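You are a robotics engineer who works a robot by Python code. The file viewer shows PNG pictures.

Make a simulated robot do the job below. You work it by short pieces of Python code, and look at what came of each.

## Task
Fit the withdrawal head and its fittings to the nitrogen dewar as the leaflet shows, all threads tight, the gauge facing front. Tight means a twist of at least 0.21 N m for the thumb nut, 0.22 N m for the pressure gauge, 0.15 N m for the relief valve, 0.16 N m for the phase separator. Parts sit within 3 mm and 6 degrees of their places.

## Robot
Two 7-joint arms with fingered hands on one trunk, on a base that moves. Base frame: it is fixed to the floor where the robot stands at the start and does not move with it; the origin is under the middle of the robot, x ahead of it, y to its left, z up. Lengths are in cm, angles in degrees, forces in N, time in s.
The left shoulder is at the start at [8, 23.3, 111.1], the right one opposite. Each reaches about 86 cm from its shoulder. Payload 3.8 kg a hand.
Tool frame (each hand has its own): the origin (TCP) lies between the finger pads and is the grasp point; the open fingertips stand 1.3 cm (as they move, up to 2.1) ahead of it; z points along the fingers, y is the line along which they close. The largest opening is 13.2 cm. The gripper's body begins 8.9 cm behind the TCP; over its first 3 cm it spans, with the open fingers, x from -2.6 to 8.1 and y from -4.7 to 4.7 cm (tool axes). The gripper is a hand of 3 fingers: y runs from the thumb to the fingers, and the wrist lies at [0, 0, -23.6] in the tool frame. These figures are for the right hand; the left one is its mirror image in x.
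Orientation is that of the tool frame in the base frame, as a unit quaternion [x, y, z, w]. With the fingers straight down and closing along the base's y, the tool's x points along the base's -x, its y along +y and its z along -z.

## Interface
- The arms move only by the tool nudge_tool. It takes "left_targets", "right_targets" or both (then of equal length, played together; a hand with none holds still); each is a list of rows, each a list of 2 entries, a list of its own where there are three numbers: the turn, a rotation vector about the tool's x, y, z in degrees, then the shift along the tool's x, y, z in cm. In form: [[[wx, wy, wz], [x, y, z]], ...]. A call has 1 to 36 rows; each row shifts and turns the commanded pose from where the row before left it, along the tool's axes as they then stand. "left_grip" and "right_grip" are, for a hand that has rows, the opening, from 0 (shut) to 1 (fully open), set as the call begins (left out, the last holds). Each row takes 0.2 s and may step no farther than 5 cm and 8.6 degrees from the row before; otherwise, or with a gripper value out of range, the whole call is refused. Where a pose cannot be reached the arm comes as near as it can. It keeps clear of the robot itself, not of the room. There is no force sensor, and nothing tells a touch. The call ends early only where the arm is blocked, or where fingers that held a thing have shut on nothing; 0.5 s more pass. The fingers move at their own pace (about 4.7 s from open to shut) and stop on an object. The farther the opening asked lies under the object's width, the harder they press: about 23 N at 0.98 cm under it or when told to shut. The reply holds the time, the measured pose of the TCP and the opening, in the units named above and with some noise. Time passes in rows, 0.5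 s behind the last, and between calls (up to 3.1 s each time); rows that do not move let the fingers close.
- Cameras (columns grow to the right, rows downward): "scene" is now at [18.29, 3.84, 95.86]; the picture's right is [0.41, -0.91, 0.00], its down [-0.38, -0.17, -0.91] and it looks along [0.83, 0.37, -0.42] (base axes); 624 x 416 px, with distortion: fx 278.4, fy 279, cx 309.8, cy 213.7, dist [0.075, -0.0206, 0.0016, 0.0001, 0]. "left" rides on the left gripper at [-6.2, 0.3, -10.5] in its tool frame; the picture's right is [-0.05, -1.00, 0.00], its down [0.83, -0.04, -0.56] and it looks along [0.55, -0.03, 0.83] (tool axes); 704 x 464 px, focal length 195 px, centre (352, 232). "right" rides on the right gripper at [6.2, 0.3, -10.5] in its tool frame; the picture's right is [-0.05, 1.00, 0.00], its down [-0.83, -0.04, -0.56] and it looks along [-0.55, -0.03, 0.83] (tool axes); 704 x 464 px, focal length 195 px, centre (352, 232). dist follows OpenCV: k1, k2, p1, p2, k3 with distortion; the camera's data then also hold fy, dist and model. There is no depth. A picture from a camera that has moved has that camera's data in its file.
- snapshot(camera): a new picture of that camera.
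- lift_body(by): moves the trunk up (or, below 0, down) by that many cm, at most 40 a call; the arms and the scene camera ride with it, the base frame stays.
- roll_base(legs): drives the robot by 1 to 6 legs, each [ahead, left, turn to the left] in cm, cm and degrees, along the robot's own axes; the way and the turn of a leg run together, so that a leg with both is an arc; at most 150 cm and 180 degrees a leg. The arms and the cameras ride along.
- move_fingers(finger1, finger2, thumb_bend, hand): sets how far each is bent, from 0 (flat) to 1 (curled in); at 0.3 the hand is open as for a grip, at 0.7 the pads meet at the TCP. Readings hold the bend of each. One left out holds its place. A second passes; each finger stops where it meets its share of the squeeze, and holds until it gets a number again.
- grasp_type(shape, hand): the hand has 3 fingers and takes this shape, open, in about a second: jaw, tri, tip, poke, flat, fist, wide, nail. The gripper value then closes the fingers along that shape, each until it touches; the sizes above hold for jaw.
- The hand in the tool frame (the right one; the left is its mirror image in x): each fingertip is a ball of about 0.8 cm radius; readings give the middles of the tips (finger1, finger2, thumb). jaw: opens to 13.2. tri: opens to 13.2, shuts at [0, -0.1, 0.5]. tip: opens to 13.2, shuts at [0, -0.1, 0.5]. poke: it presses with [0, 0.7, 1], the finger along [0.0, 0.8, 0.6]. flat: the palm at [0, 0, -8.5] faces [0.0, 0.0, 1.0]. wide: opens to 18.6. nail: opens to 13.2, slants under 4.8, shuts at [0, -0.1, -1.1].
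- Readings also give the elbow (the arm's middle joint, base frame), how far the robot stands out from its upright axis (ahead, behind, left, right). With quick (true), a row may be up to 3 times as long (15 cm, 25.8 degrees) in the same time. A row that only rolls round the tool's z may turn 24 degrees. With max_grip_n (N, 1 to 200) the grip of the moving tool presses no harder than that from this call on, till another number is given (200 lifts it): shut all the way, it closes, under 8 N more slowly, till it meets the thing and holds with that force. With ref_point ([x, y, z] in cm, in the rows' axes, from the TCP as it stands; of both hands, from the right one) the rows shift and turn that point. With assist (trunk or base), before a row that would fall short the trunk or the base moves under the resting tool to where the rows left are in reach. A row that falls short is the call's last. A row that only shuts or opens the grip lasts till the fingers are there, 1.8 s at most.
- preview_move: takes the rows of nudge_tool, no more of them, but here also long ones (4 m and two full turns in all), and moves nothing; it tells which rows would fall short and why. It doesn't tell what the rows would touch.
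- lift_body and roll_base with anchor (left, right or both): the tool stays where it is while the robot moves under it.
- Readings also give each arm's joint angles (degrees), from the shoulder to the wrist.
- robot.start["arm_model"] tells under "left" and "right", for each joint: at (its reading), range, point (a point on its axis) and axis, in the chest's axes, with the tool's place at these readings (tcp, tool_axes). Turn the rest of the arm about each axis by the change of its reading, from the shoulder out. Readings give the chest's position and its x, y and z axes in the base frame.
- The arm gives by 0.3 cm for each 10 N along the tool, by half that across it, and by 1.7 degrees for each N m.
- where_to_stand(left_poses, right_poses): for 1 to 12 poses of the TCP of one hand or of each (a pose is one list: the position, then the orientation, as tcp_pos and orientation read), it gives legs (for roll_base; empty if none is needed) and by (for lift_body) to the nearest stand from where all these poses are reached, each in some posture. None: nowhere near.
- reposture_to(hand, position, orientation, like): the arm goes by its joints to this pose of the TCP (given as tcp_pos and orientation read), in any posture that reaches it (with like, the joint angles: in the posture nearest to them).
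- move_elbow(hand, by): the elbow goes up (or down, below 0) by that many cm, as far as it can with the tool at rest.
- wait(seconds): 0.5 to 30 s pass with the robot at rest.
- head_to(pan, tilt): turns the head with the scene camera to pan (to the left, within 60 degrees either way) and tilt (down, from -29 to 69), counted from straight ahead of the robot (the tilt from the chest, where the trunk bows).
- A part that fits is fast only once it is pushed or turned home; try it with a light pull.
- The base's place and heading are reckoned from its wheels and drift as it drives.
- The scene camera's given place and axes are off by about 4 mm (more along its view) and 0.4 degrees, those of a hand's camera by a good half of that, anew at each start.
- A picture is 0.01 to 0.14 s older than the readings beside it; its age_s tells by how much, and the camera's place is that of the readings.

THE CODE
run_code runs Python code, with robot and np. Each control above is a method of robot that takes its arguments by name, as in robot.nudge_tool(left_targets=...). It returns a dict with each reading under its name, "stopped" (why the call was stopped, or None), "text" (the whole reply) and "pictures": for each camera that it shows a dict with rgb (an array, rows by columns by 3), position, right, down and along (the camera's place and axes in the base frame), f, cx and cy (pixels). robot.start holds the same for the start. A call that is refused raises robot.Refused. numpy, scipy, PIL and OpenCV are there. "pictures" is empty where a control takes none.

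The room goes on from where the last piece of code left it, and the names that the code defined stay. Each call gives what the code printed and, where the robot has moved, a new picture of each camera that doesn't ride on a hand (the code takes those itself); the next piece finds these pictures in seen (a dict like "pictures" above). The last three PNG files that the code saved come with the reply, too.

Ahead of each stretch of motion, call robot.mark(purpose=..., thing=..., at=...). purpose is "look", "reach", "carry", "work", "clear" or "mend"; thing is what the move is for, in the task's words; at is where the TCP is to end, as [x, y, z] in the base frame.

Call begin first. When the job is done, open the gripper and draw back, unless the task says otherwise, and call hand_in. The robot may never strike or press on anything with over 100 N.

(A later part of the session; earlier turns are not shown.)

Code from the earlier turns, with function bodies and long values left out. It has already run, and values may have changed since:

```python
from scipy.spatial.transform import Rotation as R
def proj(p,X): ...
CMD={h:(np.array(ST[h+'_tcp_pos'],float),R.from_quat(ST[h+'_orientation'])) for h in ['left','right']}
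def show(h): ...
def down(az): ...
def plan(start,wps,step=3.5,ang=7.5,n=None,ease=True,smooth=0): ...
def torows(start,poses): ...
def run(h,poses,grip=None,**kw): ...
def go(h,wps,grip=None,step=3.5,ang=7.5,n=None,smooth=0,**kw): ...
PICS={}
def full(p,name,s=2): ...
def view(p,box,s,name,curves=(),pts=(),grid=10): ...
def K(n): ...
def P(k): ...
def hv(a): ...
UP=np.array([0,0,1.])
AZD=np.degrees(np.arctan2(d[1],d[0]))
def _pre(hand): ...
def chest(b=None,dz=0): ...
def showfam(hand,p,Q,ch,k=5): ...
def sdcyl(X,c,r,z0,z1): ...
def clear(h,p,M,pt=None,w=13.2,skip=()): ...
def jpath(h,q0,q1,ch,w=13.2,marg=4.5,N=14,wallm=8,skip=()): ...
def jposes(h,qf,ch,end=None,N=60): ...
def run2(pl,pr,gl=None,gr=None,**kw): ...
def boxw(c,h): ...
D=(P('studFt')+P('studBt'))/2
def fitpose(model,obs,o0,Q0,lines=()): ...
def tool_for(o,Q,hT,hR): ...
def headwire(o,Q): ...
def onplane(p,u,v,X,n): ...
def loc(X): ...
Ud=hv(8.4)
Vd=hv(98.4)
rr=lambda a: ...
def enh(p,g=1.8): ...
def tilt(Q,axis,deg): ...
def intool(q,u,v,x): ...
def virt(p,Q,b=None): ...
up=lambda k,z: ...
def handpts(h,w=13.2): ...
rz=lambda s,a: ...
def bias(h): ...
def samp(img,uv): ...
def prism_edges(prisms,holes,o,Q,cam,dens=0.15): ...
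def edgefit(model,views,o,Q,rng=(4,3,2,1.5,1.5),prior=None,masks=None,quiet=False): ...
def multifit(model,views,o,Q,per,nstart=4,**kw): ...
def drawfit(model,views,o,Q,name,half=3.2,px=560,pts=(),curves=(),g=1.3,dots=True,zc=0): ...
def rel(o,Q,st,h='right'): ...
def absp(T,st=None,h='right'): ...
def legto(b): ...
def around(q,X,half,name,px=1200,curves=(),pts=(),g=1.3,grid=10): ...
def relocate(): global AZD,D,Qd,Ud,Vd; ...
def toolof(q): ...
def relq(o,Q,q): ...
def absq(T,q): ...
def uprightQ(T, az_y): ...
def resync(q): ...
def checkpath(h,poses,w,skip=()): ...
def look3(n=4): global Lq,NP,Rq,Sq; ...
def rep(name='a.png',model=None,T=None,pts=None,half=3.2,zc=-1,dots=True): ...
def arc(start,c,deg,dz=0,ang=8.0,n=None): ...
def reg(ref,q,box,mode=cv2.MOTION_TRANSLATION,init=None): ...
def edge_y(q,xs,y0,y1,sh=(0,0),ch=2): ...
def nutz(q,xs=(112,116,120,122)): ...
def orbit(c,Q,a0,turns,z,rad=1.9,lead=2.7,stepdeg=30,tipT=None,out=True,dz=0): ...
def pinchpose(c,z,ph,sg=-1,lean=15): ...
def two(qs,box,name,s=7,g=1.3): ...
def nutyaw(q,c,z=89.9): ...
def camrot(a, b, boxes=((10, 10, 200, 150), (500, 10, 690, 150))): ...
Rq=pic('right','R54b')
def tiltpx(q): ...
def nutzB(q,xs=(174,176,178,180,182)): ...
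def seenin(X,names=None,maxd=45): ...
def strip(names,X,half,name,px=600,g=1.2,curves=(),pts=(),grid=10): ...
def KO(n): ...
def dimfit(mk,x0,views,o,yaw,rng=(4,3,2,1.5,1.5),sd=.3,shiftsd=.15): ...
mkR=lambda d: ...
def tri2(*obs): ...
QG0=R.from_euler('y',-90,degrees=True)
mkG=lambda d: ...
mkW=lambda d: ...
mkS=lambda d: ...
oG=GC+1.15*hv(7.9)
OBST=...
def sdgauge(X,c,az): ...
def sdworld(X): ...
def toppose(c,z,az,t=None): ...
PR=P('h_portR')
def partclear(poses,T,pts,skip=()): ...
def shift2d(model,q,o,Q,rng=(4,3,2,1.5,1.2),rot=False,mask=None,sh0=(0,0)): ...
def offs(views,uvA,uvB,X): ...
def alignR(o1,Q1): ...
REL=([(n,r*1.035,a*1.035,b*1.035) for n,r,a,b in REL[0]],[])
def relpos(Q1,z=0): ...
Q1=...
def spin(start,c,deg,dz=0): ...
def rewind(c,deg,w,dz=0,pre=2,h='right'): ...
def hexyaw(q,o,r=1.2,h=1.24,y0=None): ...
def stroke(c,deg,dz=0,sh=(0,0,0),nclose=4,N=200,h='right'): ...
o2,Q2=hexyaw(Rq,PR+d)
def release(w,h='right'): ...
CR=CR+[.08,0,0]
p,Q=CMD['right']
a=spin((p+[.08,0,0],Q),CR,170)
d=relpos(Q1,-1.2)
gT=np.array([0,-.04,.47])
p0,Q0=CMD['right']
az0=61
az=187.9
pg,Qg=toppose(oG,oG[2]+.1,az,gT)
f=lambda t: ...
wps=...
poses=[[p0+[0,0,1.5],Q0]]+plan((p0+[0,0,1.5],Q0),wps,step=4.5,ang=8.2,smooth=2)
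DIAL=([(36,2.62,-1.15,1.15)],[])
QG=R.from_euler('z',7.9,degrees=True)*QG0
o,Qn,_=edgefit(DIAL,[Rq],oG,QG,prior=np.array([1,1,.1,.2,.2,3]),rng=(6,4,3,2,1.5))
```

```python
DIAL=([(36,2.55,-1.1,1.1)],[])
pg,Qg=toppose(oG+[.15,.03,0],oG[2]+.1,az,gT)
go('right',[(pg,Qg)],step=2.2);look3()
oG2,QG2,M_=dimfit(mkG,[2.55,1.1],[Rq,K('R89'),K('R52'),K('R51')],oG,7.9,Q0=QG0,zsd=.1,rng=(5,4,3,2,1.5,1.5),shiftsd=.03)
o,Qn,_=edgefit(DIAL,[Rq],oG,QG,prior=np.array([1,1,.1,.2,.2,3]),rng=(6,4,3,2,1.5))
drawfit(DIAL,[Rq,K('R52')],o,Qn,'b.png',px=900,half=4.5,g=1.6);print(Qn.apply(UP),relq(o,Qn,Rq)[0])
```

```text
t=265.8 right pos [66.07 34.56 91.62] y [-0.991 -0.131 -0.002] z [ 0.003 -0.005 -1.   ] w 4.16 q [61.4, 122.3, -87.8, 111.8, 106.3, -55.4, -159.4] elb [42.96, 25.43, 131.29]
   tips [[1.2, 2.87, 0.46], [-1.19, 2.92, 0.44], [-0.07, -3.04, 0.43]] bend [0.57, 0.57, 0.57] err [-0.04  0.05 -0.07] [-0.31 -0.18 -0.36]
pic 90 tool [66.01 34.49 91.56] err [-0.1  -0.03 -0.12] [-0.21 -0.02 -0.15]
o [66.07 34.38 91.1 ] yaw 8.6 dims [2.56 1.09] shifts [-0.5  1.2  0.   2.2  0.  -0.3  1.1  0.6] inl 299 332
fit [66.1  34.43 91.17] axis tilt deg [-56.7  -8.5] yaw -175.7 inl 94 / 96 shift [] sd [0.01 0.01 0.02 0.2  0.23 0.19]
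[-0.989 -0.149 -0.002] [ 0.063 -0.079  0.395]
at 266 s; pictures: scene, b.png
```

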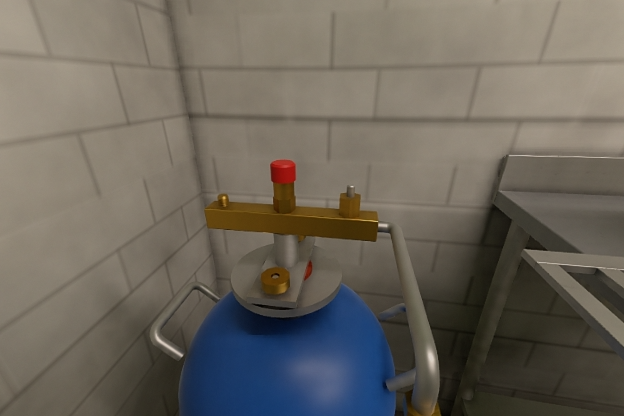

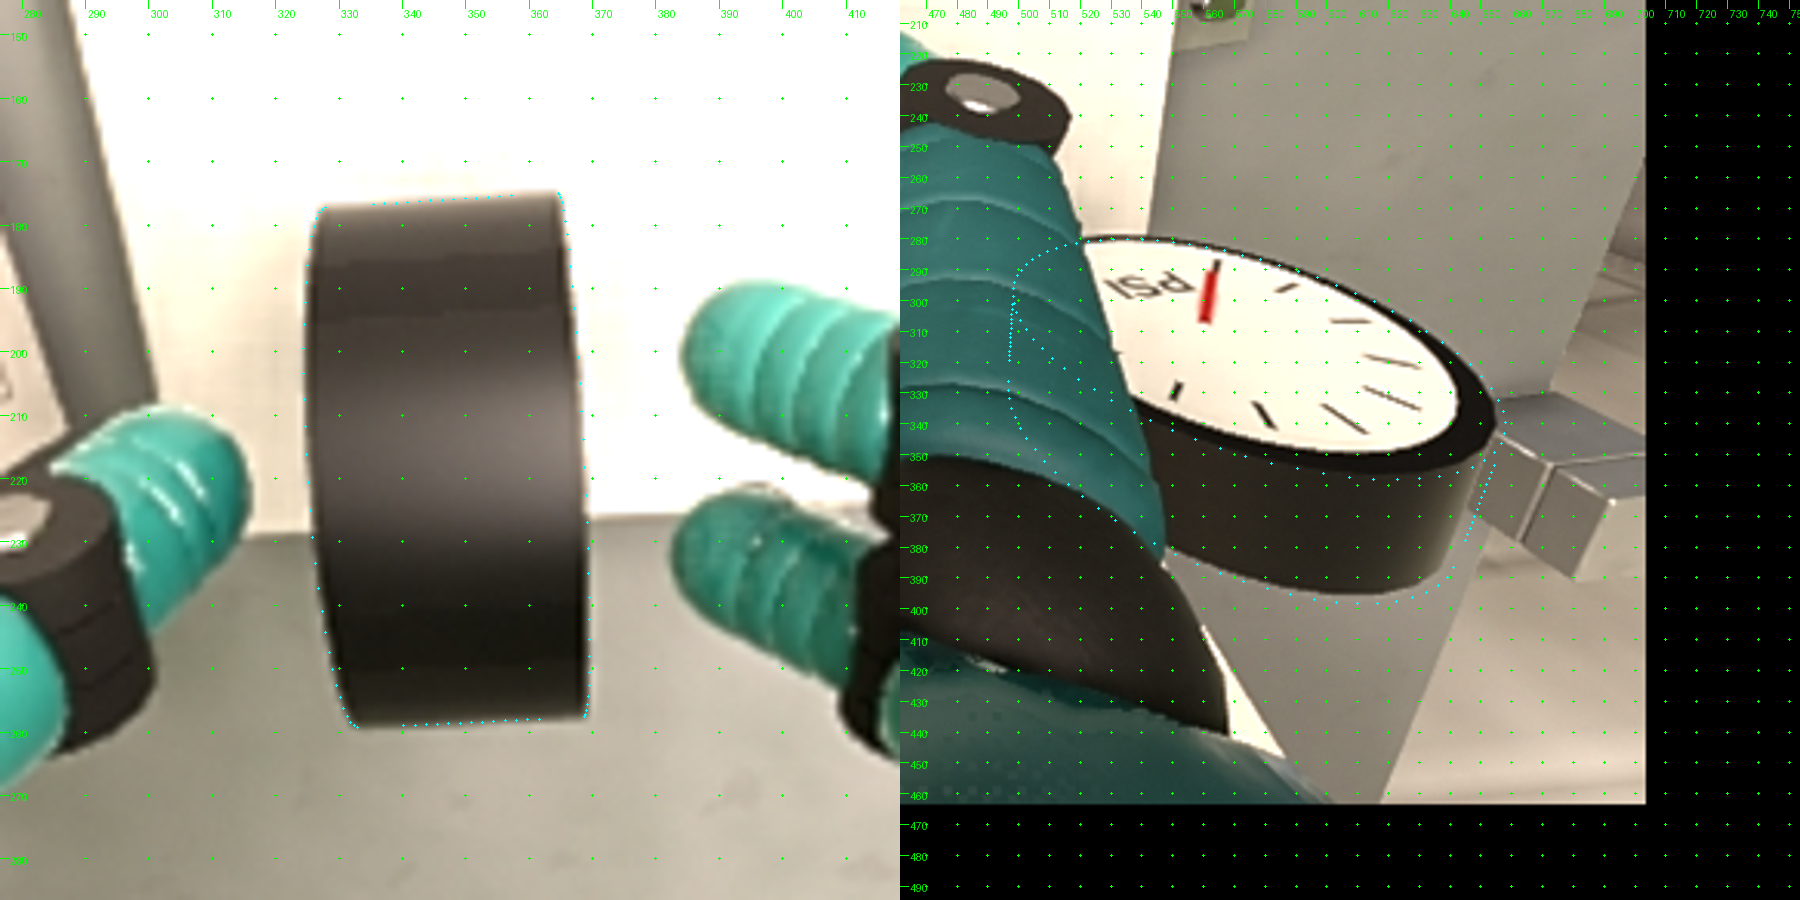

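```python
p,Q=CMD['right'];p1=p+Q.apply([.05,-.04,0]);Q1=R.from_euler('z',.7,degrees=True)*Q
run('right',[[p1,Q1]]*5,grip=0,max_grip_n=14);show('right');look3()
o,Qn,_=edgefit(DIAL,[Rq],o,Qn,prior=np.array([1,1,.1,3,3,3]),rng=(3,2,1.5))
def gaugeframe(Qd_):
    n=Qd_.apply(UP);x=-n;y=np.cross(UP,x);y/=np.linalg.norm(y);return R.from_matrix(np.stack([x,y,np.cross(x,y)],1))
TGa=relq(o,gaugeframe(Qn),Rq);print(TGa[0],TGa[1].apply(UP))
PG=P('h_portG');OBST.pop('t_gauge',None)
Qh=down(AZD+180+5);hov=PG+[0,0,1.1+5.25]-Qh.apply(TGa[0])
p0,Q0=CMD['right']
wps=[(p0+[-.3,.5,7],Q0),(np.array([63,48,103]),Q0),(D-5*Ud-7*Vd+[0,0,105.5],Qh),(D-5*Ud+3*Vd+[0,0,105.3],Qh),(hov+[0,0,1],Qh),(hov,Qh)]
poses=[[p0,Q0],[p0+[0,0,.6],Q0],[p0+[0,0,1.8],Q0]]+plan((p0+[0,0,1.8],Q0),wps,step=4.2,ang=8.2,smooth=1)
print(len(poses));checkpath('right',poses,2.2);partclear(poses,TGa,[[0,0,-4.2,1.5],[0,0,0,2.8]],('table',))
print(robot.preview_move(right_targets=torows(CMD['right'],poses))['text'])
drawfit(DIAL,[Rq],o,Qn,'b.png',px=700,half=4.5,g=1.6)
```

```text
t=267.2 right pos [66.05 34.58 91.65] y [-0.99  -0.144 -0.002] z [ 0.003 -0.005 -1.   ] w 1.73 q [61.4, 122.3, -87.8, 111.7, 106.4, -55.4, -160.1] elb [42.96, 25.43, 131.29]
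   tips [[1.16, 1.71, 0.54], [-1.15, 1.73, 0.5], [0.04, -1.73, 0.42]] bend [0.65, 0.64, 0.65] err [-0.11  0.11 -0.04] [-0.31 -0.19 -0.32]
pic 91 tool [65.9  34.35 91.54] err [-0.26 -0.12 -0.14] [-0.41 -0.   -0.28]
fit [65.97 34.39 91.15] axis tilt deg [-56.6  -8.7] yaw 169.6 inl 75 / 78 shift [] sd [0.01 0.01 0.02 2.46 0.54 0.26]
[-0.032 -0.08   0.393] [ 0.007  0.014 -1.   ]
22
min clearance (np.float64(3.9), 'relief') [np.float64(4.3), np.float64(4.4), np.float64(4.7), np.float64(5.2), np.float64(6.0), np.float64(6.8), np.float64(8.9), np.float64(11.8), np.float64(13.2), np.float64(13.4), np.float64(13.7), np.float64(13.9), np.float64(13.6), np.float64(11.1), np.float64(9.3), np.float64(7.0), np.float64(6.2), np.float64(4.9), np.float64(3.9), np.float64(4.1), np.float64(4.5), np.float64(4.2)]
part [(6.3, 'leaflet'), (6.4, 'leaflet'), (6.7, 'leaflet'), (7.3, 'leaflet'), (8.0, 'leaflet'), (8.7, 'leaflet'), (10.4, 'leaflet'), (10.0, 'fork'), (8.7, 'fork'), (8.6, 'fork'), (8.9, 'fork'), (9.2, 'fork'), (10.4, 'fork'), (8.1, 'pipe'), (5.6, 'pipe'), (4.6, 'valve'), (3.0, 'valve'), (3.3, 'relief'), (1.8, 'relief'), (2.1, 'relief'), (2.1, 'ports'), (0.8, 'ports')]
every row is in reach
right fingertips at the last pose, as now bent (base frame): [[59.5, 96.8, 102.3], [59.0, 99.2, 102.3], [62.6, 98.8, 102.4]]
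at 267 s; pictures: scene, b.png
```

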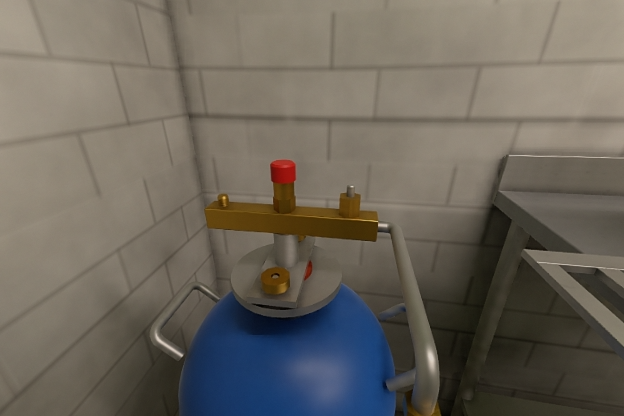

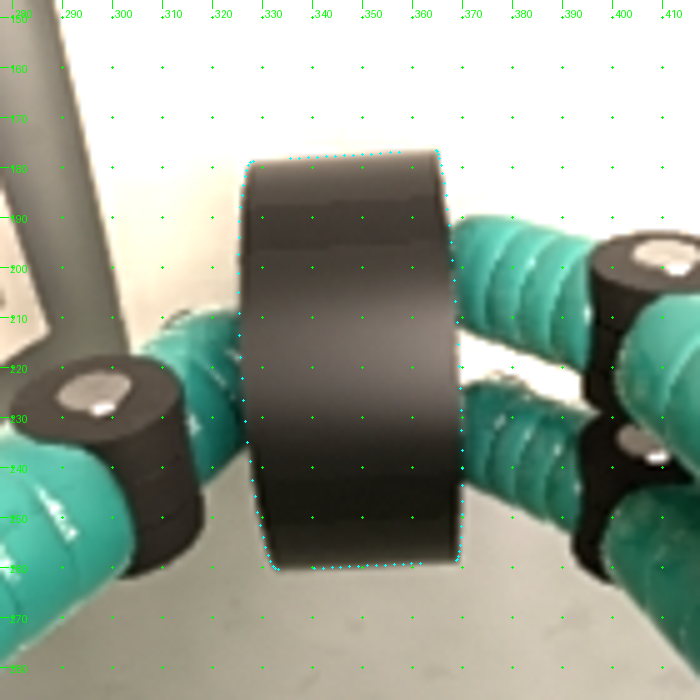

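```python
robot.mark(purpose='carry',thing='pressure gauge',at=[float(v) for v in hov-[0,0,1.8]])
run('right',poses);show('right');look3()
o1,Q1=absq(TGa,Rq)
o1,Qn,_=edgefit(DIAL,[Rq,Sq,Lq],o1,Q1*QG0,prior=np.array([.3,.3,.3,8,8,10]),rng=(4,3,2,1.5,1.5));print(Qn.apply(UP))
Q1=gaugeframe(Qn);GH=([(6,1.35,0,1.5)],[]);ob=o1+Q1.apply([0,0,-5.25])
drawfit(GH,[Sq,Lq],ob,Q1,'a.png',px=950,zc=2.5,half=5.5,pts=[PG],g=1.3)
```

```text
t=272.0 right pos [ 60.83  98.48 102.88] y [-0.972 -0.236  0.005] z [-0.004 -0.005 -1.   ] w 1.72 q [100.8, 26.6, -69.8, 68.4, 94.0, -95.9, -101.2] elb [59.06, 68.78, 123.32]
   tips [[1.16, 1.71, 0.54], [-1.15, 1.73, 0.5], [0.0, -1.67, 0.38]] bend [0.65, 0.65, 0.65] err [ 0.07  0.14 -0.09] [-0.27  0.21 -0.07]
pic 92 tool [ 60.99  98.57 102.9 ] err [ 0.23  0.24 -0.06] [-0.23  0.12 -0.09]
fit [ 61.03  98.57 102.6 ] axis tilt deg [-55.6 -13.7] yaw 140.8 inl 137 / 235 shift [-0.1  0.5 -0.7  0.1] sd [0.01 0.02 0.03 1.39 0.51 0.24]
[-0.971 -0.239 -0.019]
at 272 s; pictures: scene, a.png
```

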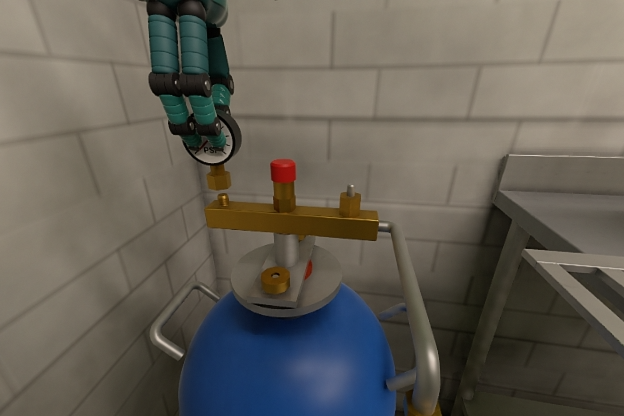

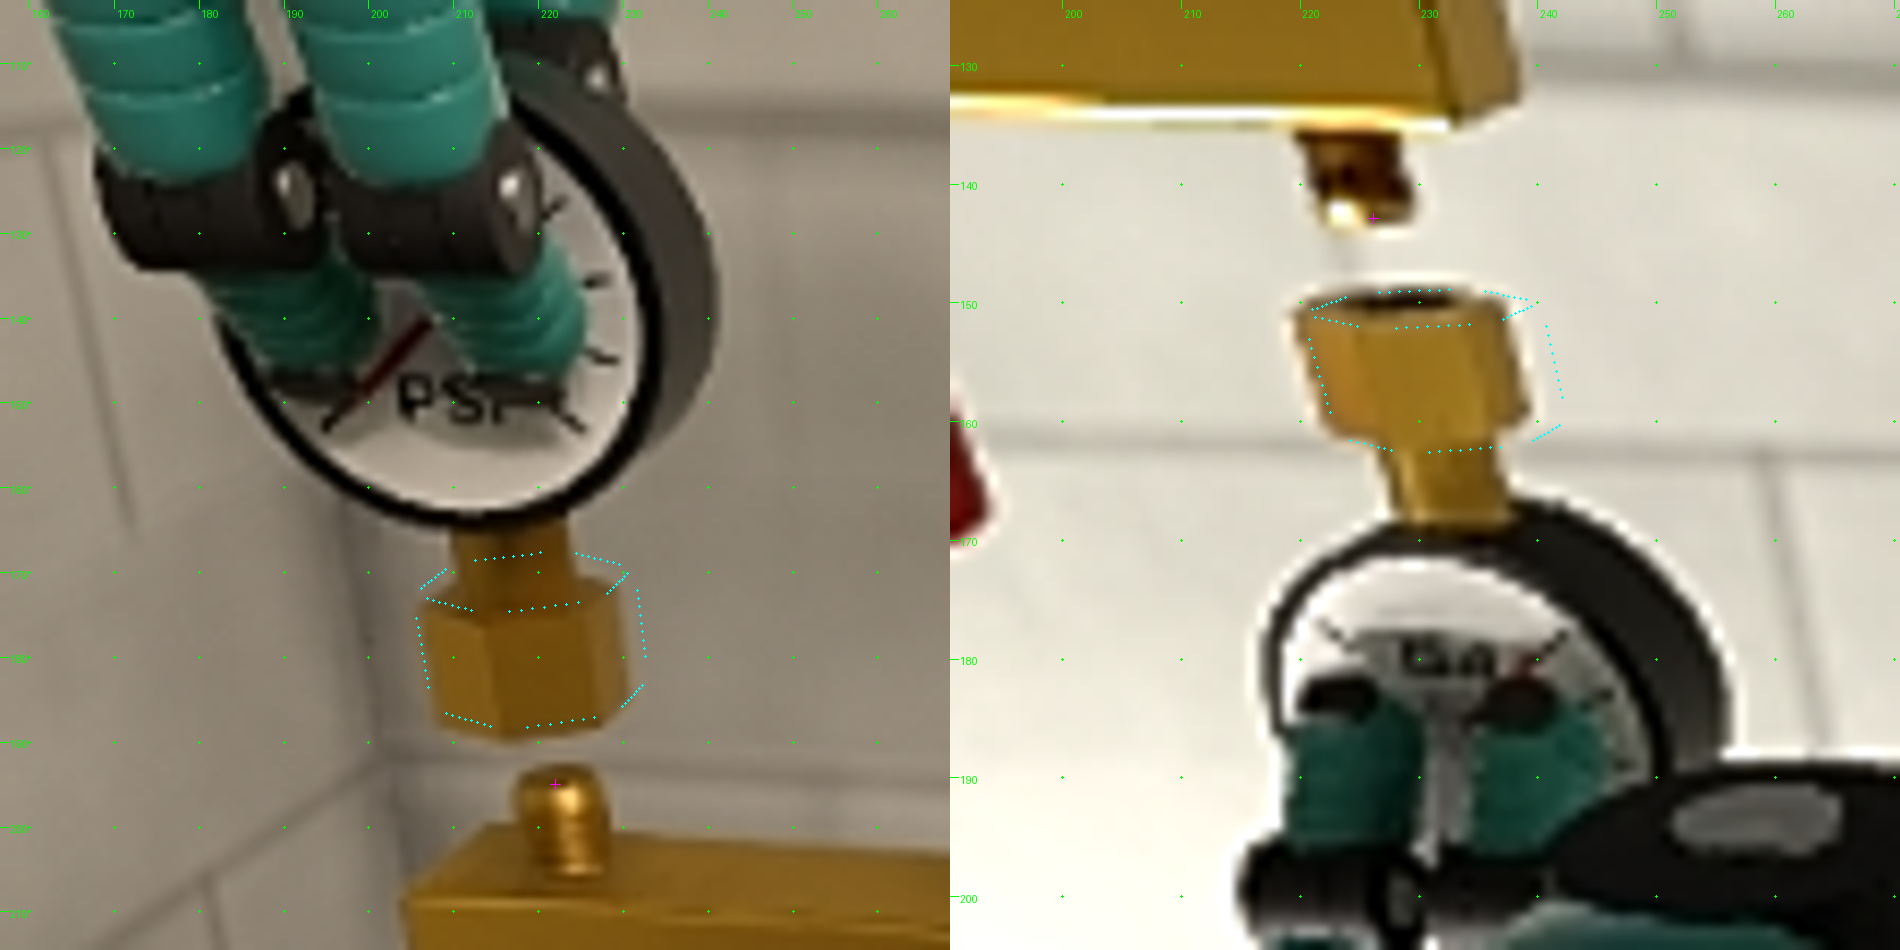

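```python
mkH=lambda d:([(6,d[0],0,d[1]),(20,d[2],d[1],2.6)],[])
for y in (13.7,43.7): oh,Qhx,GH=dimfit(mkH,[1.3,1.4,.75],[Sq,Lq],ob+[-.2,0,-.1],y,zsd=.3,rng=(3,2,1.5,1.2),shiftsd=.05)
oh,Qhx,GH=dimfit(mkH,[1.3,1.4,.75],[Sq,Lq],ob+[-.2,0,-.1],13.7,zsd=.3,rng=(3,2,1.5,1.2),shiftsd=.05)
PORTG=([(20,.58,-1.2,-.15)],[])
A=[shift2d(GH,q,oh,Qhx,rng=(2,1.5,1.2)) for q in(Sq,Lq)];print(A)
B=[shift2d(PORTG,q,PG,R.identity(),rng=(2.5,2,1.5,1.2),mask=lambda A:A[:,2]>-.8,sh0=s) for q,s in((Sq,(.6,0)),(Lq,(-.8,0)))];print(B)
d=offs([Sq,Lq],[a[0] for a in A],[b[0] for b in B],PG+[0,0,.5])
C=[shift2d(DIAL,q,o1,Qn,rng=(2.5,2,1.5,1.2)) for q in(Sq,Lq)];print(C)
offs([Sq,Lq],[a[0] for a in C],[b[0] for b in A],PG+[0,0,3.6])
view(enh(Sq,1.5),(200,165,240,210),20,'a.png',grid=2)
view(enh(Lq,1.0),(210,130,246,170),22,'b.png',grid=2)
```

```text
o [60.72 98.42 97.19] yaw 12.2 dims [1.18 1.52 0.7 ] shifts [-0.2 -0.5 -0.1 -0. ] inl 165 189
o [60.67 98.42 97.22] yaw 41.0 dims [1.3  1.47 0.69] shifts [-0.2 -0.9 -0.1 -0.1] inl 165 202
o [60.72 98.42 97.19] yaw 12.2 dims [1.18 1.52 0.7 ] shifts [-0.2 -0.5 -0.1 -0. ] inl 165 189
[(array([219.732, 186.499]), np.float64(-0.0031446069206873275), np.float64(-0.00021958469911950685), np.int64(194)), (array([228.084, 149.878]), np.float64(0.003311552614356943), np.float64(0.00012999029335065217), np.int64(182))]
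[(array([222.295, 194.642]), np.float64(-0.0019835589619761848), np.float64(5.017641303450701e-08), np.int64(48)), (array([225.709, 141.964]), np.float64(0.003887621712850501), np.float64(-0.00011877551327906054), np.int64(33))]
offset [-0.19  0.05  1.03] U,V -0.18 0.08 res px [-0.16 -0.25 -0.2  -0.27]
[(array([210.884, 134.698]), np.float64(-0.004267309619866905), np.float64(0.0008482967503518831), np.int64(117)), (array([238.133, 185.048]), np.float64(0.008542333058931803), np.float64(0.0007826991915632818), np.int64(169))]
offset [-0.12  0.07  5.5 ] U,V -0.11 0.08 res px [0.01 0.02 0.02 0.03]
at 272 s; pictures: a.png, b.png
```

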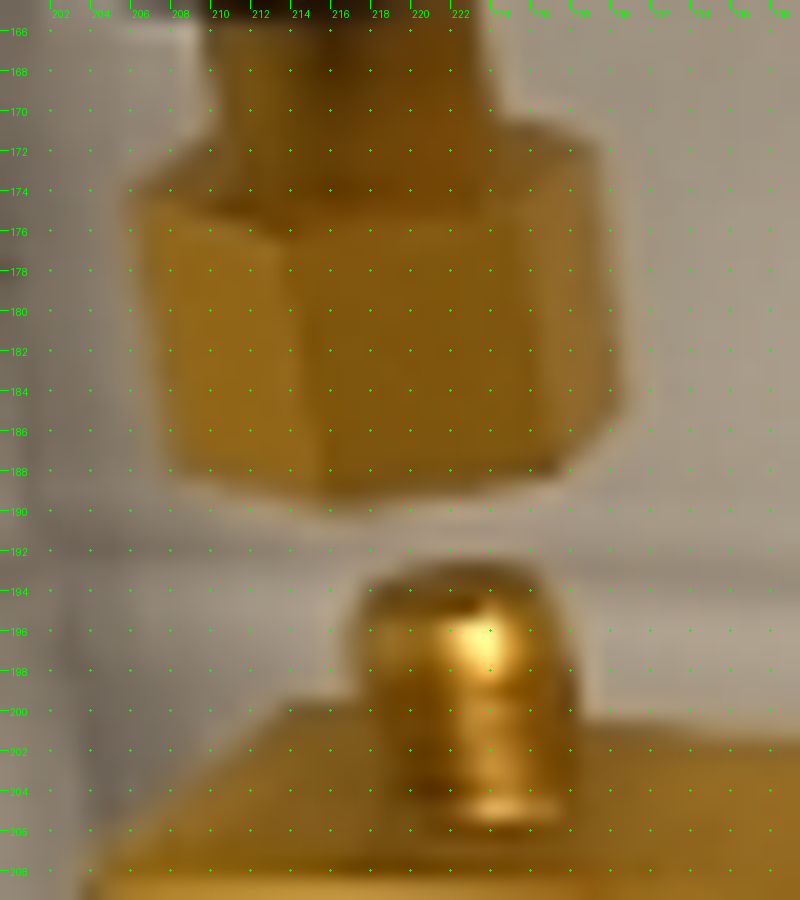

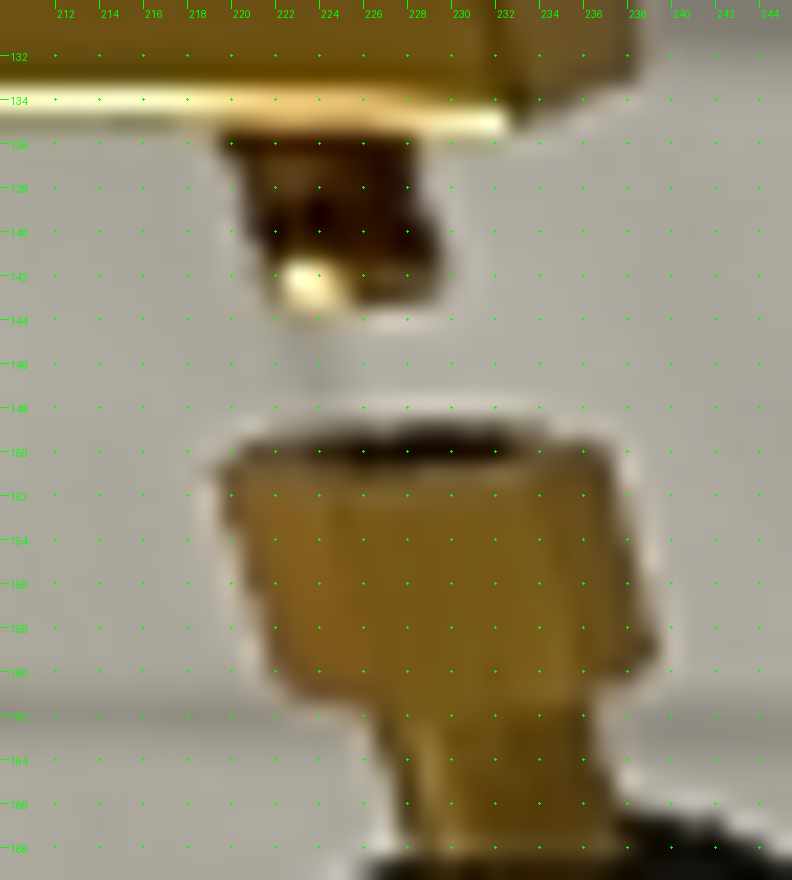

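```python
BG=[np.array([222.2,194.9]),np.array([225.5,142.6])]
def gpos(Qh_,z,mask=None):
    sh=[reg(PICS['S92'],Sq,(200,208,260,235)),reg(PICS['L92'],Lq,(200,105,250,133))]
    B0=[b+s for b,s in zip(BG,sh)]
    A=[shift2d(GH,q,PG+[0,0,z],Qh_,rng=(3,2,1.5,1.2),mask=mask,sh0=b-proj(q,PG)[0]) for q,b in zip((Sq,Lq),B0)];print([(a[0].round(2),int(a[3])) for a in A],np.round(B0,2).tolist())
    return offs([Sq,Lq],[a[0] for a in A],B0,PG)
p,Q=CMD['right'];p1=p+[.12,-.11,0]
run('right',[[p1-[0,0,.4],Q],[p1-[0,0,.7],Q]]);show('right');look3()
d=gpos(Qhx,.25)
view(enh(Sq,1.5),(200,165,240,210),20,'a.png',grid=2)
view(enh(Lq,1.0),(210,130,246,170),22,'b.png',grid=2)
```

```text
t=272.9 right pos [ 60.93  98.25 102.24] y [-0.972 -0.236  0.   ] z [ 0.    -0.003 -1.   ] w 1.72 q [99.9, 27.1, -69.9, 69.6, 93.4, -95.2, -100.8] elb [59.52, 68.77, 122.97]
   tips [[1.16, 1.71, 0.54], [-1.15, 1.73, 0.5], [0.0, -1.67, 0.38]] bend [0.65, 0.65, 0.65] err [ 0.05  0.02 -0.03] [-0.16 -0.02 -0.07]
pic 93 tool [ 61.03  98.15 102.2 ] err [ 0.14 -0.08 -0.07] [-0.15 -0.01 -0.16]
[(array([222.96, 192.92]), 193), (array([225.18, 144.58]), 180)] [[222.09, 194.97], [225.67, 142.52]]
offset [-0.01 -0.15  0.27] U,V -0.03 -0.14 res px [-0.06 -0.09 -0.07 -0.1 ]
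at 273 s; pictures: scene, a.png, b.png
```

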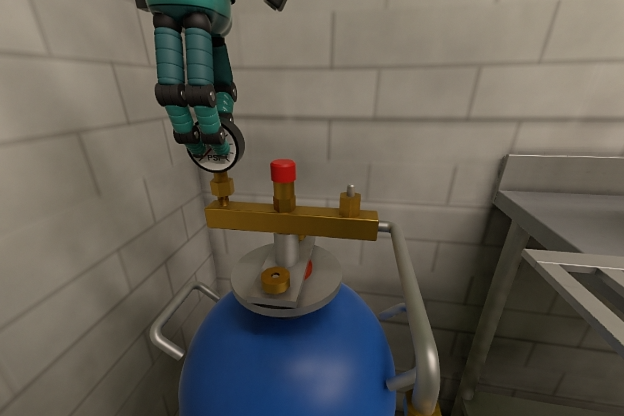

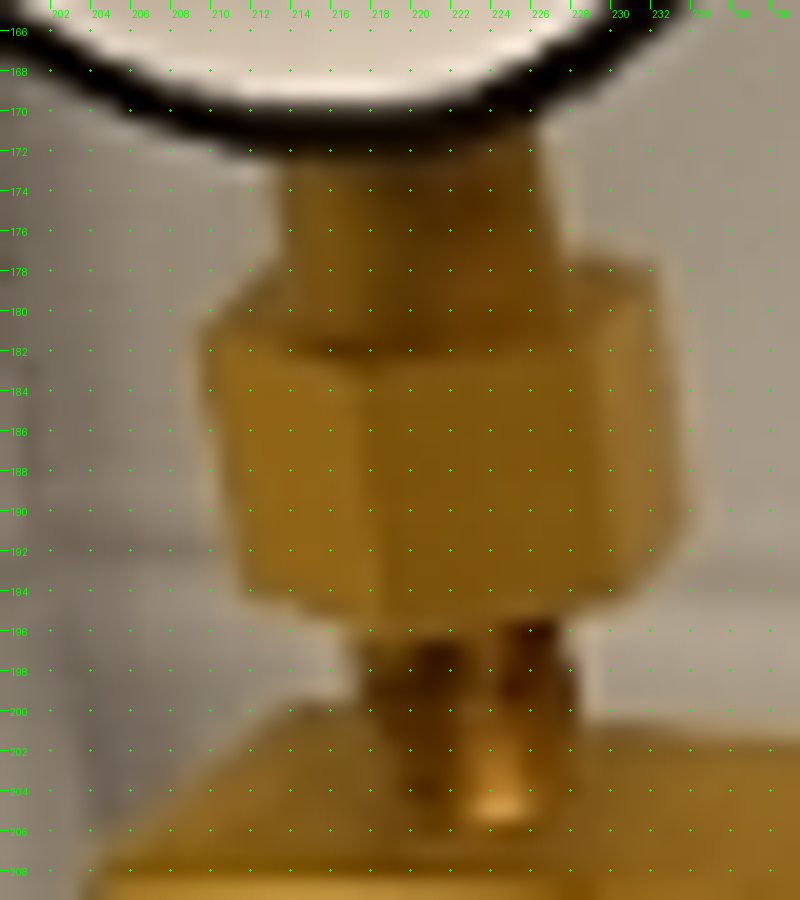

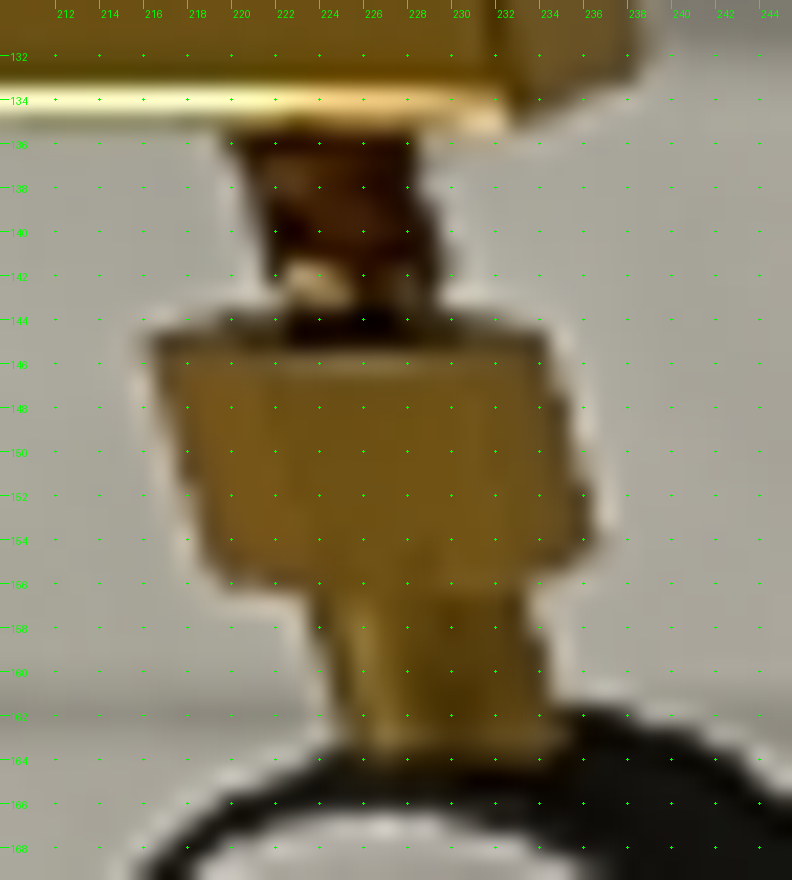

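```python
p,Q=CMD['right'];p1=p+.1*Vd
run('right',[[p1-[0,0,z],Q] for z in(.1,.35,.6,.85,1.05)]);show('right');look3()
d=gpos(Qhx,-.7,mask=lambda A:A[:,2]>.5)
drawfit(GH,[Sq,Lq],PG+d,Qhx,'a.png',px=800,zc=1,half=3,g=1.3)
```

```text
t=274.1 right pos [ 61.01  98.58 101.16] y [-0.972 -0.236 -0.001] z [ 0.002 -0.001 -1.   ] w 1.71 q [99.1, 26.6, -70.2, 69.4, 92.7, -94.4, -100.9] elb [59.24, 68.44, 122.44]
   tips [[1.16, 1.71, 0.54], [-1.15, 1.73, 0.5], [0.0, -1.67, 0.38]] bend [0.65, 0.65, 0.65] err [ 0.14  0.26 -0.06] [-0.07 -0.09 -0.07]
pic 94 tool [ 60.97  98.4  101.22] err [0.1  0.07 0.  ] [-0.06  0.08 -0.14]
[(array([222.91, 200.23]), 144), (array([224.49, 137.87]), 108)] [[222.05, 195.07], [225.49, 142.47]]
offset [ 0.05  0.02 -0.63] U,V 0.06 0.01 res px [-0.02 -0.02 -0.02 -0.03]
at 274 s; pictures: scene, a.png
```

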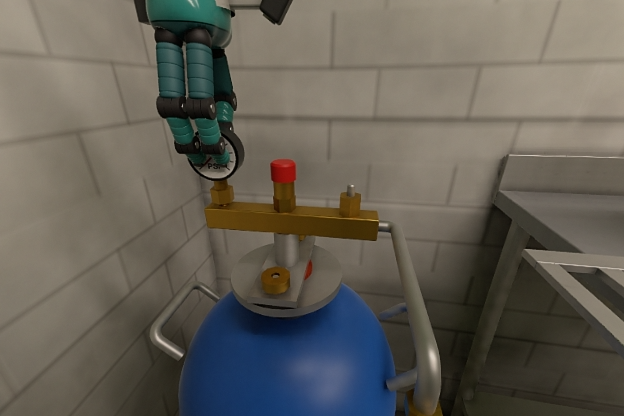

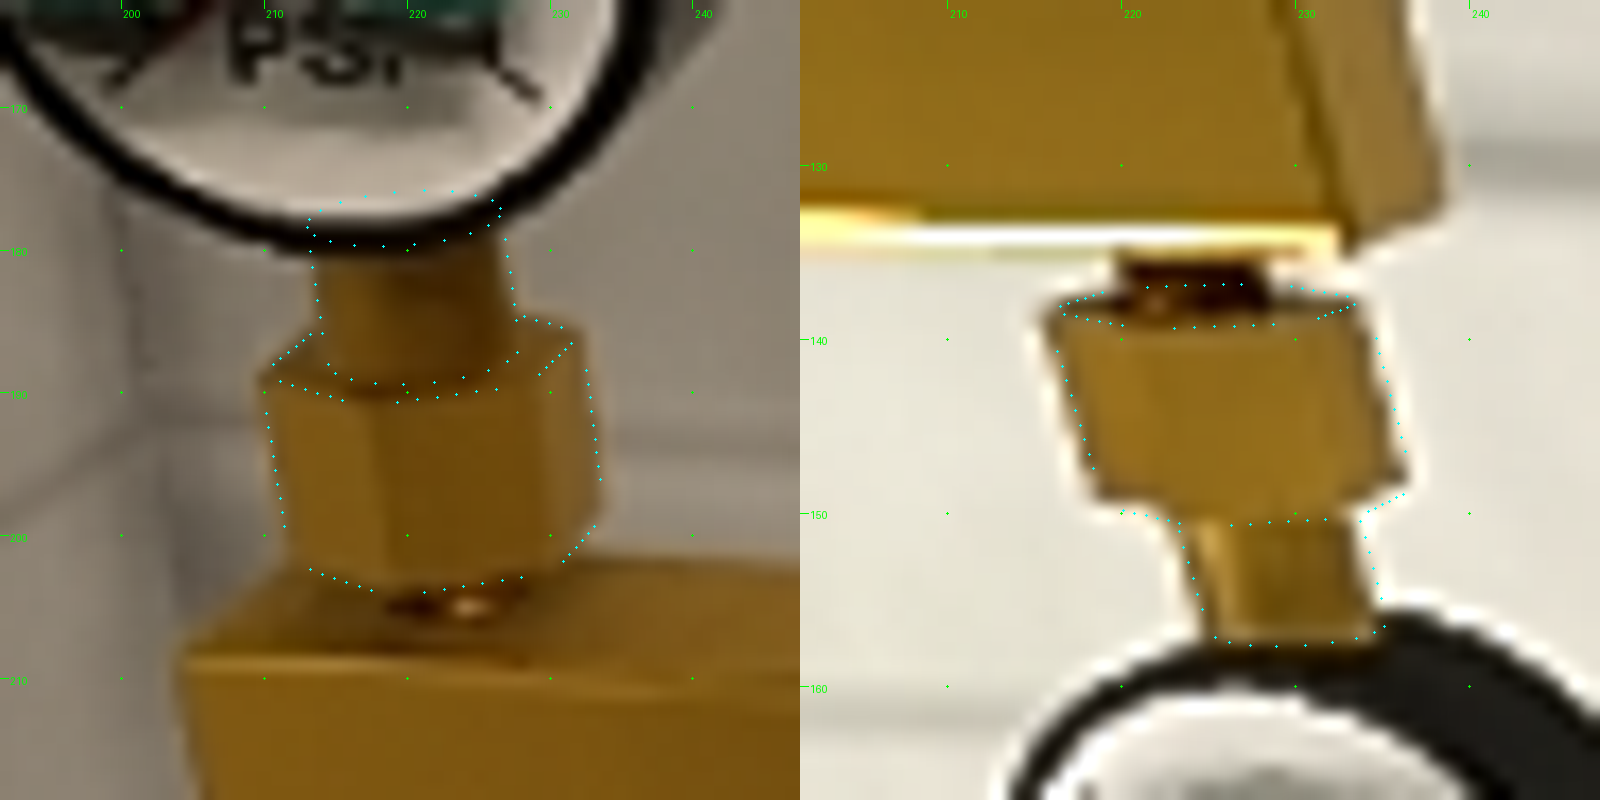

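```python
p,Q=CMD['right']
robot.mark(purpose='work',thing='pressure gauge',at=[float(v) for v in p-[0,0,.3]])
run('right',[[p-[0,0,.25],Q]]);show('right');look3()
d=gpos(Qhx,-.7,mask=lambda A:A[:,2]>.5)
drawfit(GH,[Sq,Lq],PG+d,Qhx,'a.png',px=800,zc=1,half=3,g=1.3)
```

```text
t=274.5 right pos [ 61.    98.59 101.11] y [-0.972 -0.236 -0.001] z [ 0.002 -0.001 -1.   ] w 1.77 q [99.0, 26.5, -70.2, 69.2, 92.6, -94.3, -101.0] elb [59.37, 68.78, 122.35]
   tips [[1.2, 1.53, 0.56], [-1.15, 1.73, 0.5], [0.0, -1.67, 0.38]] bend [0.65, 0.65, 0.65] err [0.13 0.27 0.14] [-0.07 -0.09 -0.07]
pic 95 tool [ 61.14  98.15 101.07] err [ 0.27 -0.17  0.1 ] [ 0.04 -0.05 -0.14]
[(array([222.79, 200.46]), 141), (array([224.93, 137.9 ]), 108)] [[222.03, 195.3], [225.9, 142.41]]
offset [ 0.04  0.03 -0.62] U,V 0.04 0.02 res px [-0.03 -0.04 -0.03 -0.05]
at 275 s; pictures: scene, a.png
```

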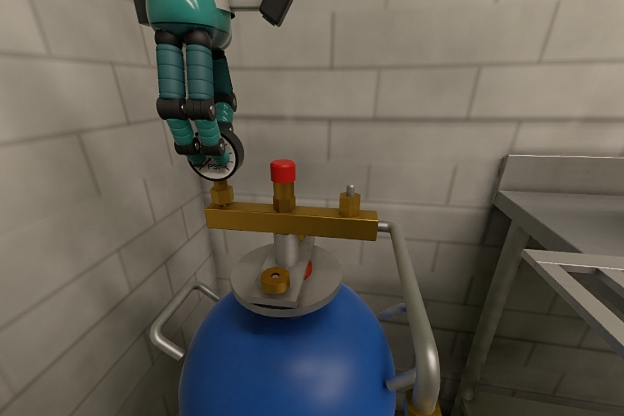

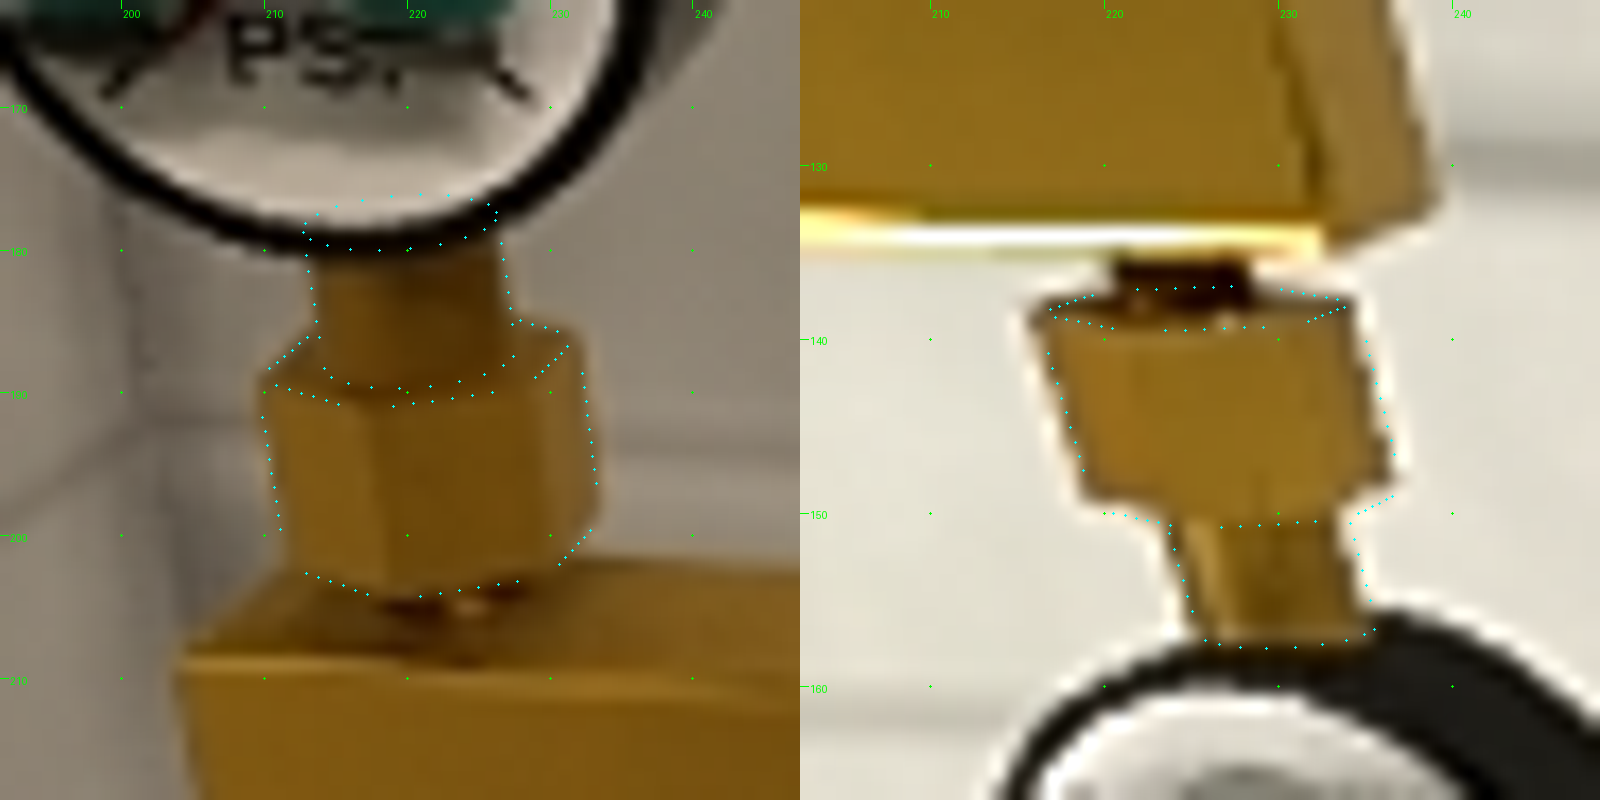

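```python
p,Q=CMD['right'];CG=p+Q.apply([0,-.06,0])+[.03,.05,0]
run('right',spin(CMD['right'],CG,-185,0));show('right');look3()
Qhx=R.from_euler('z',AZD,degrees=True)
d=gpos(Qhx,-.7,mask=lambda A:A[:,2]>.5)
p,Q=CMD['right'];run('right',[[p+[0,0,.3],Q],[p+[0,0,.55],Q]]);show('right');look3()
d=gpos(Qhx,-.7,mask=lambda A:A[:,2]>.5)
drawfit(GH,[Sq,Lq],PG+d,Qhx,'a.png',px=800,zc=3,half=6,g=1.3)
```

```text
t=276.7 right pos [ 61.08  98.58 101.03] y [ 0.989  0.151 -0.003] z [-0.003 -0.    -1.   ] w 1.86 q [101.2, 27.2, -74.1, 69.0, 96.0, -91.9, 83.5] elb [59.36, 68.52, 123.24]
   tips [[1.2, 1.53, 0.56], [-1.16, 1.69, 0.58], [-0.09, -1.86, 0.37]] bend [0.66, 0.65, 0.64] err [0.03 0.14 0.06] [-0.01  0.16 -0.04]
pic 96 tool [ 61.2   98.49 101.03] err [0.15 0.05 0.06] [-0.01 -0.12 -0.09]
[(array([222.84, 200.75]), 136), (array([224.81, 136.93]), 110)] [[222.55, 194.81], [225.94, 142.11]]
offset [-0.02  0.05 -0.71] U,V -0.01 0.05 res px [0.04 0.07 0.05 0.07]
t=277.6 right pos [ 61.09  98.44 101.21] y [ 0.989  0.151 -0.004] z [-0.004 -0.002 -1.   ] w 1.83 q [101.3, 27.3, -74.0, 69.0, 96.1, -92.1, 83.5] elb [59.6, 68.67, 123.41]
   tips [[1.2, 1.53, 0.56], [-1.16, 1.69, 0.58], [-0.09, -1.86, 0.37]] bend [0.66, 0.65, 0.64] err [ 0.04 -0.   -0.31] [-0.1   0.24 -0.04]
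pic 97 tool [ 61.22  98.59 101.04] err [ 0.17  0.15 -0.48] [-0.19  0.07 -0.02]
[(array([222.9 , 200.44]), 142), (array([224.59, 137.24]), 110)] [[222.33, 194.54], [225.75, 142.47]]
offset [ 0.01  0.04 -0.71] U,V 0.02 0.04 res px [0.04 0.06 0.04 0.06]
at 278 s; pictures: scene, a.png
```

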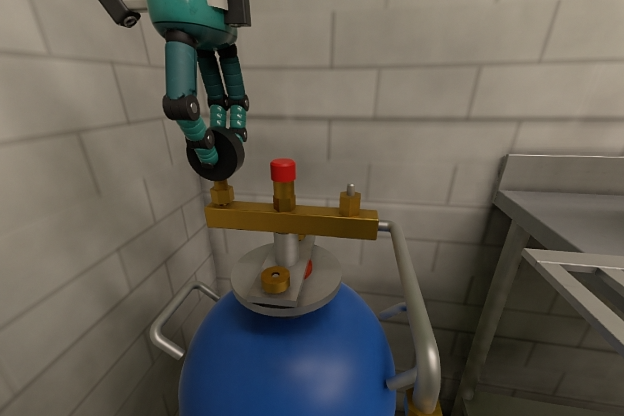

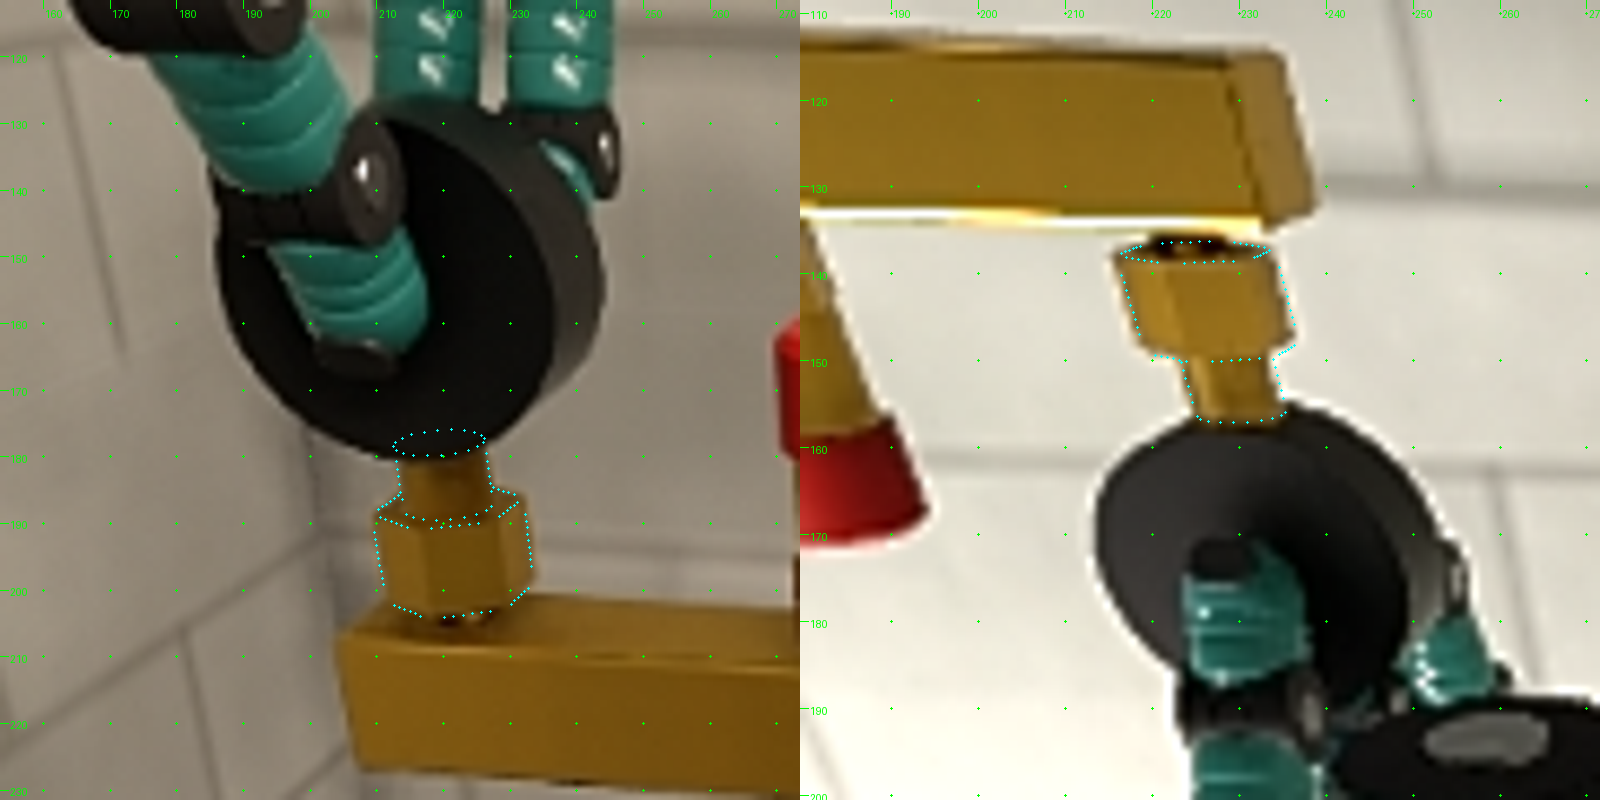

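```python
CG=np.array([61.0,98.42,0]);zG=100.75
def crankpose(a,rho,z,az,w=7.0):
    Q=down(az);return [np.r_[CG[:2],z]+rho*hv(a)-Q.apply([0,-w/2-.93,.42]),Q]
p,Q=CMD['right'];pre=[]
for i in range(1,10):
    w=min(7,1.85+max(0,i-1.2)*.58);f=i/9
    pre.append(crankpose(188.7-35*max(0,(i-3)/6),min(2.85,w/2+.93),101.1+(zG+.7-101.1)*f,8.7+15*max(0,(i-3)/6),w))
n=25;ob=[crankpose(153.7-729*(i+1)/n,2.8,zG+.7-.3*(i+1)/n,23.7+60*(i+1)/n) for i in range(n)]
checkpath('right',pre+ob,7.0)
print([round(min(np.linalg.norm((pp+QQ.apply([s,4.3,.5])-CG)[:2]) for s in(1.2,-1.2)),1) for pp,QQ in ob])
print(np.round([r[1] for r in torows(CMD['right'],pre+ob[:2])],2))
```

```text
min clearance (np.float64(2.2), 'relief') [np.float64(5.2), np.float64(5.2), np.float64(5.2), np.float64(5.4), np.float64(5.4), np.float64(5.3), np.float64(5.1), np.float64(5.0), np.float64(5.0), np.float64(4.9), np.float64(4.9), np.float64(4.9), np.float64(4.9), np.float64(4.9), np.float64(4.1), np.float64(2.8), np.float64(2.2), np.float64(2.6), np.float64(3.8), np.float64(4.7), np.float64(4.7), np.float64(4.7), np.float64(4.8), np.float64(4.8), np.float64(4.8), np.float64(4.8), np.float64(4.5), np.float64(3.2), np.float64(2.3), np.float64(2.3), np.float64(3.3), np.float64(4.6), np.float64(4.6), np.float64(4.6)]
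[np.float64(8.5), np.float64(9.9), np.float64(11.0), np.float64(11.6), np.float64(11.2), np.float64(10.2), np.float64(8.8), np.float64(7.3), np.float64(6.2), np.float64(6.0), np.float64(6.5), np.float64(7.8), np.float64(9.4), np.float64(10.6), np.float64(11.4), np.float64(11.4), np.float64(10.7), np.float64(9.4), np.float64(7.9), np.float64(6.6), np.float64(6.0), np.float64(6.2), np.float64(7.2), np.float64(8.8), np.float64(10.2)]
[[-0.02 -0.05 -0.04]
 [ 0.    0.   -0.04]
 [ 0.    0.   -0.04]
 [ 0.39  0.01 -0.04]
 [ 0.44  0.16 -0.04]
 [ 0.41  0.38 -0.04]
 [ 0.41  0.42 -0.04]
 [ 0.4   0.46 -0.04]
 [ 0.39  0.49 -0.04]
 [ 0.75  1.61  0.01]
 [ 0.03  1.4   0.01]]
at 278 s; pictures: none, as the robot has not moved
```

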